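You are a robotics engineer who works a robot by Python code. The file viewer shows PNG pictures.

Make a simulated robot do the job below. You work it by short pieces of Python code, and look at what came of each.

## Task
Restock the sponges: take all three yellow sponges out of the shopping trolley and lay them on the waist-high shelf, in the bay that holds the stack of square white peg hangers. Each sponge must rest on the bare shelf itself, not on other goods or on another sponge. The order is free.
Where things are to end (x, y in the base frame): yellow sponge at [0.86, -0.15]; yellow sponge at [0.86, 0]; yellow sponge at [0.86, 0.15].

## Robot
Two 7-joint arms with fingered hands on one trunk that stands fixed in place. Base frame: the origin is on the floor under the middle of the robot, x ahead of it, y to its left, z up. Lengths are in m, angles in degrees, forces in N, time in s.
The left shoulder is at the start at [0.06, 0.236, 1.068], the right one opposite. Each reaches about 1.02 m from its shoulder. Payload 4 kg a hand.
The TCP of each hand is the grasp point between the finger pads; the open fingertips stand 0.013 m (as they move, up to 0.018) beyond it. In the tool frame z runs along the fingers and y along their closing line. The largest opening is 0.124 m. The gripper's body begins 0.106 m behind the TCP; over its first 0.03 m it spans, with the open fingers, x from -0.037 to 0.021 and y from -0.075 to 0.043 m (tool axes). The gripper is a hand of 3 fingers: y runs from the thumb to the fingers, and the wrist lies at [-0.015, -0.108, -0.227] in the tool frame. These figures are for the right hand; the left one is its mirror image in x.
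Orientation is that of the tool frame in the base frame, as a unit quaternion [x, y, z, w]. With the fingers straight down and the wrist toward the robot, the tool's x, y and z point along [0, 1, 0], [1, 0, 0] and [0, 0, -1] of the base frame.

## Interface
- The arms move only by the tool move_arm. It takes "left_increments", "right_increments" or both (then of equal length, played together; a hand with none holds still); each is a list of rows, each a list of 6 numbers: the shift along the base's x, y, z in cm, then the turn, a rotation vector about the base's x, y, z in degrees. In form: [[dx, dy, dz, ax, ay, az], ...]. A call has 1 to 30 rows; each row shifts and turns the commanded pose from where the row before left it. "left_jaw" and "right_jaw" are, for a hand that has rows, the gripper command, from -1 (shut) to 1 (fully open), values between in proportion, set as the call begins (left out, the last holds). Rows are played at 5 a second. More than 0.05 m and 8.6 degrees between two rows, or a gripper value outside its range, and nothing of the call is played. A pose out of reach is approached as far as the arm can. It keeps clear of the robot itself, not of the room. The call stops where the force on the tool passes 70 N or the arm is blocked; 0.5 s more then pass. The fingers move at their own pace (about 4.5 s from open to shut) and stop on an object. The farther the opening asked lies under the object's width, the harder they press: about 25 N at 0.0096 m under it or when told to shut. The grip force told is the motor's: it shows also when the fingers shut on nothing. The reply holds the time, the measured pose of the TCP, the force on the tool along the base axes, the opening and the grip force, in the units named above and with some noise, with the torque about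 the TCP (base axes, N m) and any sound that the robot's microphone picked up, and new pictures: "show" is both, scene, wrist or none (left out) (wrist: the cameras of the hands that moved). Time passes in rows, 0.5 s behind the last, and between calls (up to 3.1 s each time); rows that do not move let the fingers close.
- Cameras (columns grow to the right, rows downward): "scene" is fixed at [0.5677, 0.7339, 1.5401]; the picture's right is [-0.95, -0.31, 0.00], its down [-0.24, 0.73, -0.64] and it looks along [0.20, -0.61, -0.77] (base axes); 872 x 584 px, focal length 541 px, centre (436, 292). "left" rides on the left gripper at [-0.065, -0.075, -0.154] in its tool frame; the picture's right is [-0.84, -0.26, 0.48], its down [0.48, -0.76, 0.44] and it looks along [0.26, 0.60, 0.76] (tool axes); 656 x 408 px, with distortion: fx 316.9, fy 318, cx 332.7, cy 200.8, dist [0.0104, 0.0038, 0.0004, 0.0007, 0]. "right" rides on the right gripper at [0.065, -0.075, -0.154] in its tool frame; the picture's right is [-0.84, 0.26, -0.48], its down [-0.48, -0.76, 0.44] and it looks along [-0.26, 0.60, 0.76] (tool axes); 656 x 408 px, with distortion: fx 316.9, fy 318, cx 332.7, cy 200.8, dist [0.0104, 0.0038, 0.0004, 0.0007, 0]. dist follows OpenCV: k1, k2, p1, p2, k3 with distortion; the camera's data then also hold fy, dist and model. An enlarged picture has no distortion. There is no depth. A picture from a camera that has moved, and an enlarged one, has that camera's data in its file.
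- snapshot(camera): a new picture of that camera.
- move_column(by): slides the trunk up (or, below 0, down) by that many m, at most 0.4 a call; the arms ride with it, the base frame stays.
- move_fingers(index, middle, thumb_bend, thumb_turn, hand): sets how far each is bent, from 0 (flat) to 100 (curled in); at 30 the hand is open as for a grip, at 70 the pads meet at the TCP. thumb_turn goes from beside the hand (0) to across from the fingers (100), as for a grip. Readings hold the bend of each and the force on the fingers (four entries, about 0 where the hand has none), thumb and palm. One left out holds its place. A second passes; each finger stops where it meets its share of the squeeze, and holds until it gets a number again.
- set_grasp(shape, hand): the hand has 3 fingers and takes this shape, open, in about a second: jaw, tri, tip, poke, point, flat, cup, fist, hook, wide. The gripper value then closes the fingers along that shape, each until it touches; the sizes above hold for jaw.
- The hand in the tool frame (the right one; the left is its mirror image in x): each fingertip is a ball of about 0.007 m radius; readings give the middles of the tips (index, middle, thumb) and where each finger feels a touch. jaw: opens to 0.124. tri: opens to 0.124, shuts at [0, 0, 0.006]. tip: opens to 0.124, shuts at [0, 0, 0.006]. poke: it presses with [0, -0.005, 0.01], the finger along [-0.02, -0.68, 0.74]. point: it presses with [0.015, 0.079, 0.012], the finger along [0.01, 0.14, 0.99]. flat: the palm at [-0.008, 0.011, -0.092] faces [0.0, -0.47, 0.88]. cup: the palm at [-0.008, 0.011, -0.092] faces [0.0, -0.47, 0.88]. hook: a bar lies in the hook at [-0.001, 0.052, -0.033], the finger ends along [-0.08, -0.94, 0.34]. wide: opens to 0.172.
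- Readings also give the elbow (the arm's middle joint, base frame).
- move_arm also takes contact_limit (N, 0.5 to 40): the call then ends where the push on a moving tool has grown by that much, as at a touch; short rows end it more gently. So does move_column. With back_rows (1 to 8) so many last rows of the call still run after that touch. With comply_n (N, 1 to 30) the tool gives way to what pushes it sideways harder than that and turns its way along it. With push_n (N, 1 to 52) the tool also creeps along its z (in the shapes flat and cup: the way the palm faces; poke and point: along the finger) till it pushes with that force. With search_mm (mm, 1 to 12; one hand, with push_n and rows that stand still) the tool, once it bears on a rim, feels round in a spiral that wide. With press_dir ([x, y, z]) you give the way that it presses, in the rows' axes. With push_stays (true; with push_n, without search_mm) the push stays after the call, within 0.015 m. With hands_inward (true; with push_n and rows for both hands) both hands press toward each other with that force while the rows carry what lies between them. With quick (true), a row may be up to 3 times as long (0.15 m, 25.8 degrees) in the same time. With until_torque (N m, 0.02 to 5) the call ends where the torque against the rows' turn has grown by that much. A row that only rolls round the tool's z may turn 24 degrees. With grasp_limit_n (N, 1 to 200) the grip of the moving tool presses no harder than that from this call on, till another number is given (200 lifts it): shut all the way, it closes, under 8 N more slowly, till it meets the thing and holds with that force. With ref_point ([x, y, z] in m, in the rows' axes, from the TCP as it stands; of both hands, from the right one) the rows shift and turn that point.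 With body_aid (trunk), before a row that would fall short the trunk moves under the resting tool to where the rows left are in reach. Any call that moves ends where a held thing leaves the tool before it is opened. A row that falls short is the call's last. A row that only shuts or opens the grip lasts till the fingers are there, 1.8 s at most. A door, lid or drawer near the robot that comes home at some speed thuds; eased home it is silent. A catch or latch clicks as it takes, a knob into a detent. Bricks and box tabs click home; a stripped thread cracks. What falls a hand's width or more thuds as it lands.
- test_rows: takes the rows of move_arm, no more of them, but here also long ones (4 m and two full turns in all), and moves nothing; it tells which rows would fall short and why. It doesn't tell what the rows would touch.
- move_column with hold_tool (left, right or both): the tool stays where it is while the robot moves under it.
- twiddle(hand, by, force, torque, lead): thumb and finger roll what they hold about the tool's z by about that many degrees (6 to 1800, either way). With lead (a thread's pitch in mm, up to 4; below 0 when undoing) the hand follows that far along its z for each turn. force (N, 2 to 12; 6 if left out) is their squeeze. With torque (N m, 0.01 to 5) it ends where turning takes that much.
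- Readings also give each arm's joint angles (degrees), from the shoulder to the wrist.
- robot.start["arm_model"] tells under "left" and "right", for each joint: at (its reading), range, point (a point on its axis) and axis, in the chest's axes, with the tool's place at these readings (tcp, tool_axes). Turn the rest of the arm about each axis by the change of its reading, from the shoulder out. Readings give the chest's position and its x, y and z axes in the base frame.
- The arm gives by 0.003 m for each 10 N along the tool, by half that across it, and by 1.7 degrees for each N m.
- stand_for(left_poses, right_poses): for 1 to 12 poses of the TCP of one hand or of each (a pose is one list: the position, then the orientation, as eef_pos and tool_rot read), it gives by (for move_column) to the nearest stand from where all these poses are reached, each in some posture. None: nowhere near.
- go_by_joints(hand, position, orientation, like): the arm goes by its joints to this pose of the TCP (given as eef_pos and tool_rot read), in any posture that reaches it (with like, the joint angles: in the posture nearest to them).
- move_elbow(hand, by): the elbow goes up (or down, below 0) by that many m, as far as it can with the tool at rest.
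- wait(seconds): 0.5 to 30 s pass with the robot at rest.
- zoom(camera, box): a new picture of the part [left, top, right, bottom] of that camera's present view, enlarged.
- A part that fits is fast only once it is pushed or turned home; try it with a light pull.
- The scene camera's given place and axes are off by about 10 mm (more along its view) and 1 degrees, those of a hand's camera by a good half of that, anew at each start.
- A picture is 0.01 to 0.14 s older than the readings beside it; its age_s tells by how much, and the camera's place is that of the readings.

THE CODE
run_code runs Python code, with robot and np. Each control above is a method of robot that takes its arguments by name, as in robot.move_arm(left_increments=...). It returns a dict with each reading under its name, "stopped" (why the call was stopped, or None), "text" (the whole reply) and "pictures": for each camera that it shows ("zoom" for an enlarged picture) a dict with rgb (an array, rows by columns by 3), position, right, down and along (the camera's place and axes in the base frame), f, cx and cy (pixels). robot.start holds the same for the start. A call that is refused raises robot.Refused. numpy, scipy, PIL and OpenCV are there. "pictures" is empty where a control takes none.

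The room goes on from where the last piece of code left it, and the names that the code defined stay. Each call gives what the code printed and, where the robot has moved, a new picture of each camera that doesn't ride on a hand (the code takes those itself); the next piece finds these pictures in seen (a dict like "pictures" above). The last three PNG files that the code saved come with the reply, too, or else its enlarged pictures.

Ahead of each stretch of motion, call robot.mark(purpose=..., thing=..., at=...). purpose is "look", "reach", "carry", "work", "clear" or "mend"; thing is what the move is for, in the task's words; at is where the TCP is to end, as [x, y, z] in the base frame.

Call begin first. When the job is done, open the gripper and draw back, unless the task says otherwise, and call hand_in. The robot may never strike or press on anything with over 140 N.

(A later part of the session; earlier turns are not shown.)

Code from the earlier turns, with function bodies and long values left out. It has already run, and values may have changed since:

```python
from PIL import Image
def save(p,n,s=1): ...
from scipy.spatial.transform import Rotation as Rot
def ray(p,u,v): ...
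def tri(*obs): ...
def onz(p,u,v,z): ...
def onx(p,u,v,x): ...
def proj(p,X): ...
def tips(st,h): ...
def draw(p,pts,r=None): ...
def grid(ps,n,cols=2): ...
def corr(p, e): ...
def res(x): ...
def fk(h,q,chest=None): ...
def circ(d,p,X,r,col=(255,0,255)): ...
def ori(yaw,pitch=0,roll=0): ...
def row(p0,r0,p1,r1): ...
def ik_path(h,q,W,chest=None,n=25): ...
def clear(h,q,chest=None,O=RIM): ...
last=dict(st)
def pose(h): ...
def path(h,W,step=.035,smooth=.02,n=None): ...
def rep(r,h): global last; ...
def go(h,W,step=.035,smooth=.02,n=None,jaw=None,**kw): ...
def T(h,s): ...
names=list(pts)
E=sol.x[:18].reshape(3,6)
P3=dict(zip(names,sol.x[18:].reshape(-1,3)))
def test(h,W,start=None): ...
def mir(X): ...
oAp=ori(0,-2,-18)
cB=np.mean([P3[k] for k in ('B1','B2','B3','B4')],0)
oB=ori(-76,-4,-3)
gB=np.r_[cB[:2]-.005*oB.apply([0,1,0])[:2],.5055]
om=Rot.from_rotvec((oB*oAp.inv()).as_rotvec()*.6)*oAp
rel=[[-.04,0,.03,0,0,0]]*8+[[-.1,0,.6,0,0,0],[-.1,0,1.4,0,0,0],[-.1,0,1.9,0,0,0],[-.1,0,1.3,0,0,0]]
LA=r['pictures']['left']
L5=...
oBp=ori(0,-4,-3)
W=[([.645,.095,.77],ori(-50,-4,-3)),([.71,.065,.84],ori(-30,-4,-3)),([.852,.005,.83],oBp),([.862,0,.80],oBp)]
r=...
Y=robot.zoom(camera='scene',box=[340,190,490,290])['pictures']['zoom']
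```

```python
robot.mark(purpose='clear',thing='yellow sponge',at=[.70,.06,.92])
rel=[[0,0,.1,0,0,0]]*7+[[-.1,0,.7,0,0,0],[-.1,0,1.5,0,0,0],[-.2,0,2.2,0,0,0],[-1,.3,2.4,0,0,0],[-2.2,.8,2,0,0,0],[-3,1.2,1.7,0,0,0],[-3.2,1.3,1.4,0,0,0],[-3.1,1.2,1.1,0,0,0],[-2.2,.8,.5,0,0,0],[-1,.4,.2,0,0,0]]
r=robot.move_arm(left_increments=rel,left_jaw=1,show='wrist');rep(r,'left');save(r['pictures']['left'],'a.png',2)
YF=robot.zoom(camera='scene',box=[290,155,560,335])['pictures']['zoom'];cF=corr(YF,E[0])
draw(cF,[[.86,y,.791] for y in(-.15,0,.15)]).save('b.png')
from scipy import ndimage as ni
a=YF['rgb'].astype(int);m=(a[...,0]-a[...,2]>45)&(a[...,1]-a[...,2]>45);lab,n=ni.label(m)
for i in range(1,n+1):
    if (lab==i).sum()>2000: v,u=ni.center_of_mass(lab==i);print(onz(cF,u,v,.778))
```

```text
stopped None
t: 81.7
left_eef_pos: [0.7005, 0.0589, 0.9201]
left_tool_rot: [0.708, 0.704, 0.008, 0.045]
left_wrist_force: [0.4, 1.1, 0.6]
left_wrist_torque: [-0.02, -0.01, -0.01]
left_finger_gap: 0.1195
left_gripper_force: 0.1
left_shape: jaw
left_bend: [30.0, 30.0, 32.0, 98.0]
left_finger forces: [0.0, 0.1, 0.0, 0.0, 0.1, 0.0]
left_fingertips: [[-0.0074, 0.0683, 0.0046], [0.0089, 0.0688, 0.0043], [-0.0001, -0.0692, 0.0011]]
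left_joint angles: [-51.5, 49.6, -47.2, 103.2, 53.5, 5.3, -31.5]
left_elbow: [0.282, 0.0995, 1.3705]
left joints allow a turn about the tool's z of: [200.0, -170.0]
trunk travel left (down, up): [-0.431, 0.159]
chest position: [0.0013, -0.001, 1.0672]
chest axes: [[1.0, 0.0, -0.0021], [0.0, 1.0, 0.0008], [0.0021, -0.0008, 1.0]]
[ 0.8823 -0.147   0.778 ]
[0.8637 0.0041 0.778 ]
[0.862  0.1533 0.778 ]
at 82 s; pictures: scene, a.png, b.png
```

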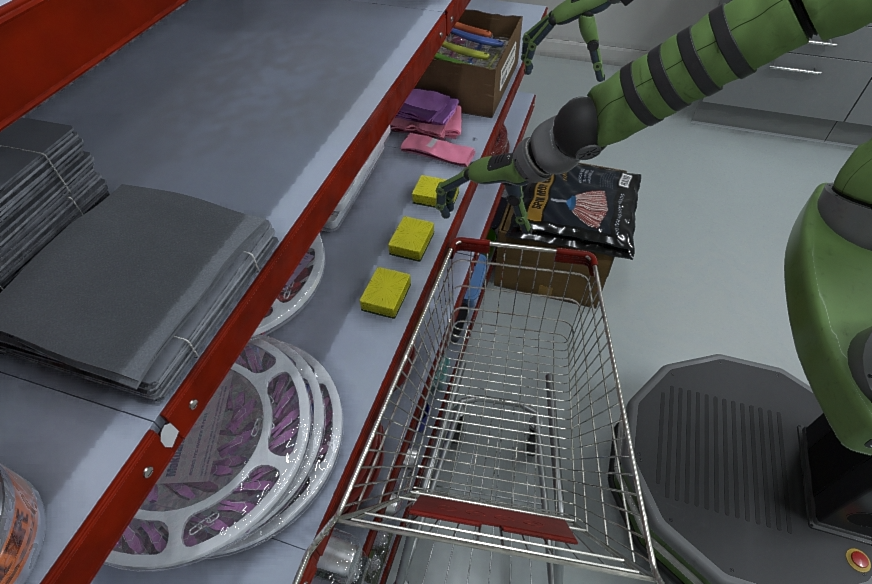

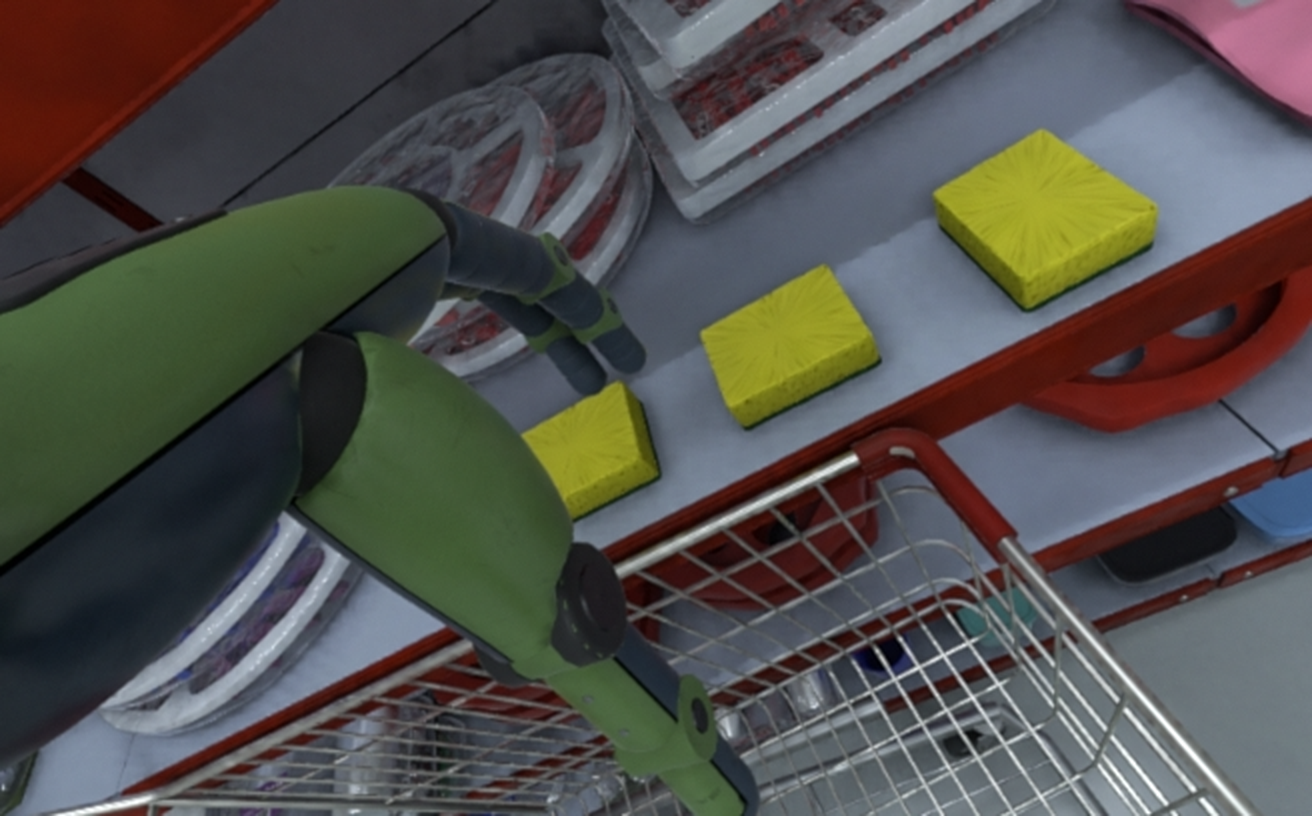

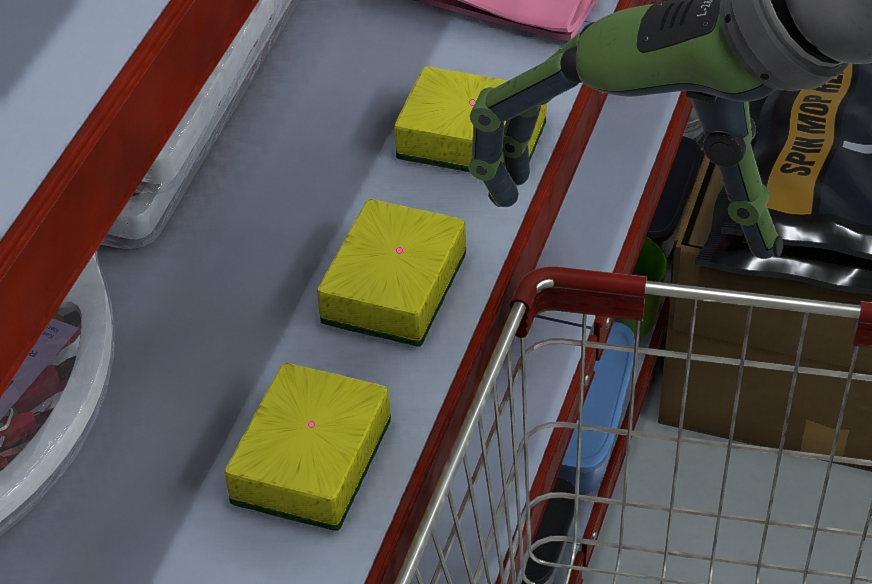

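Request:
hand_in()

```text
Handed in.
```

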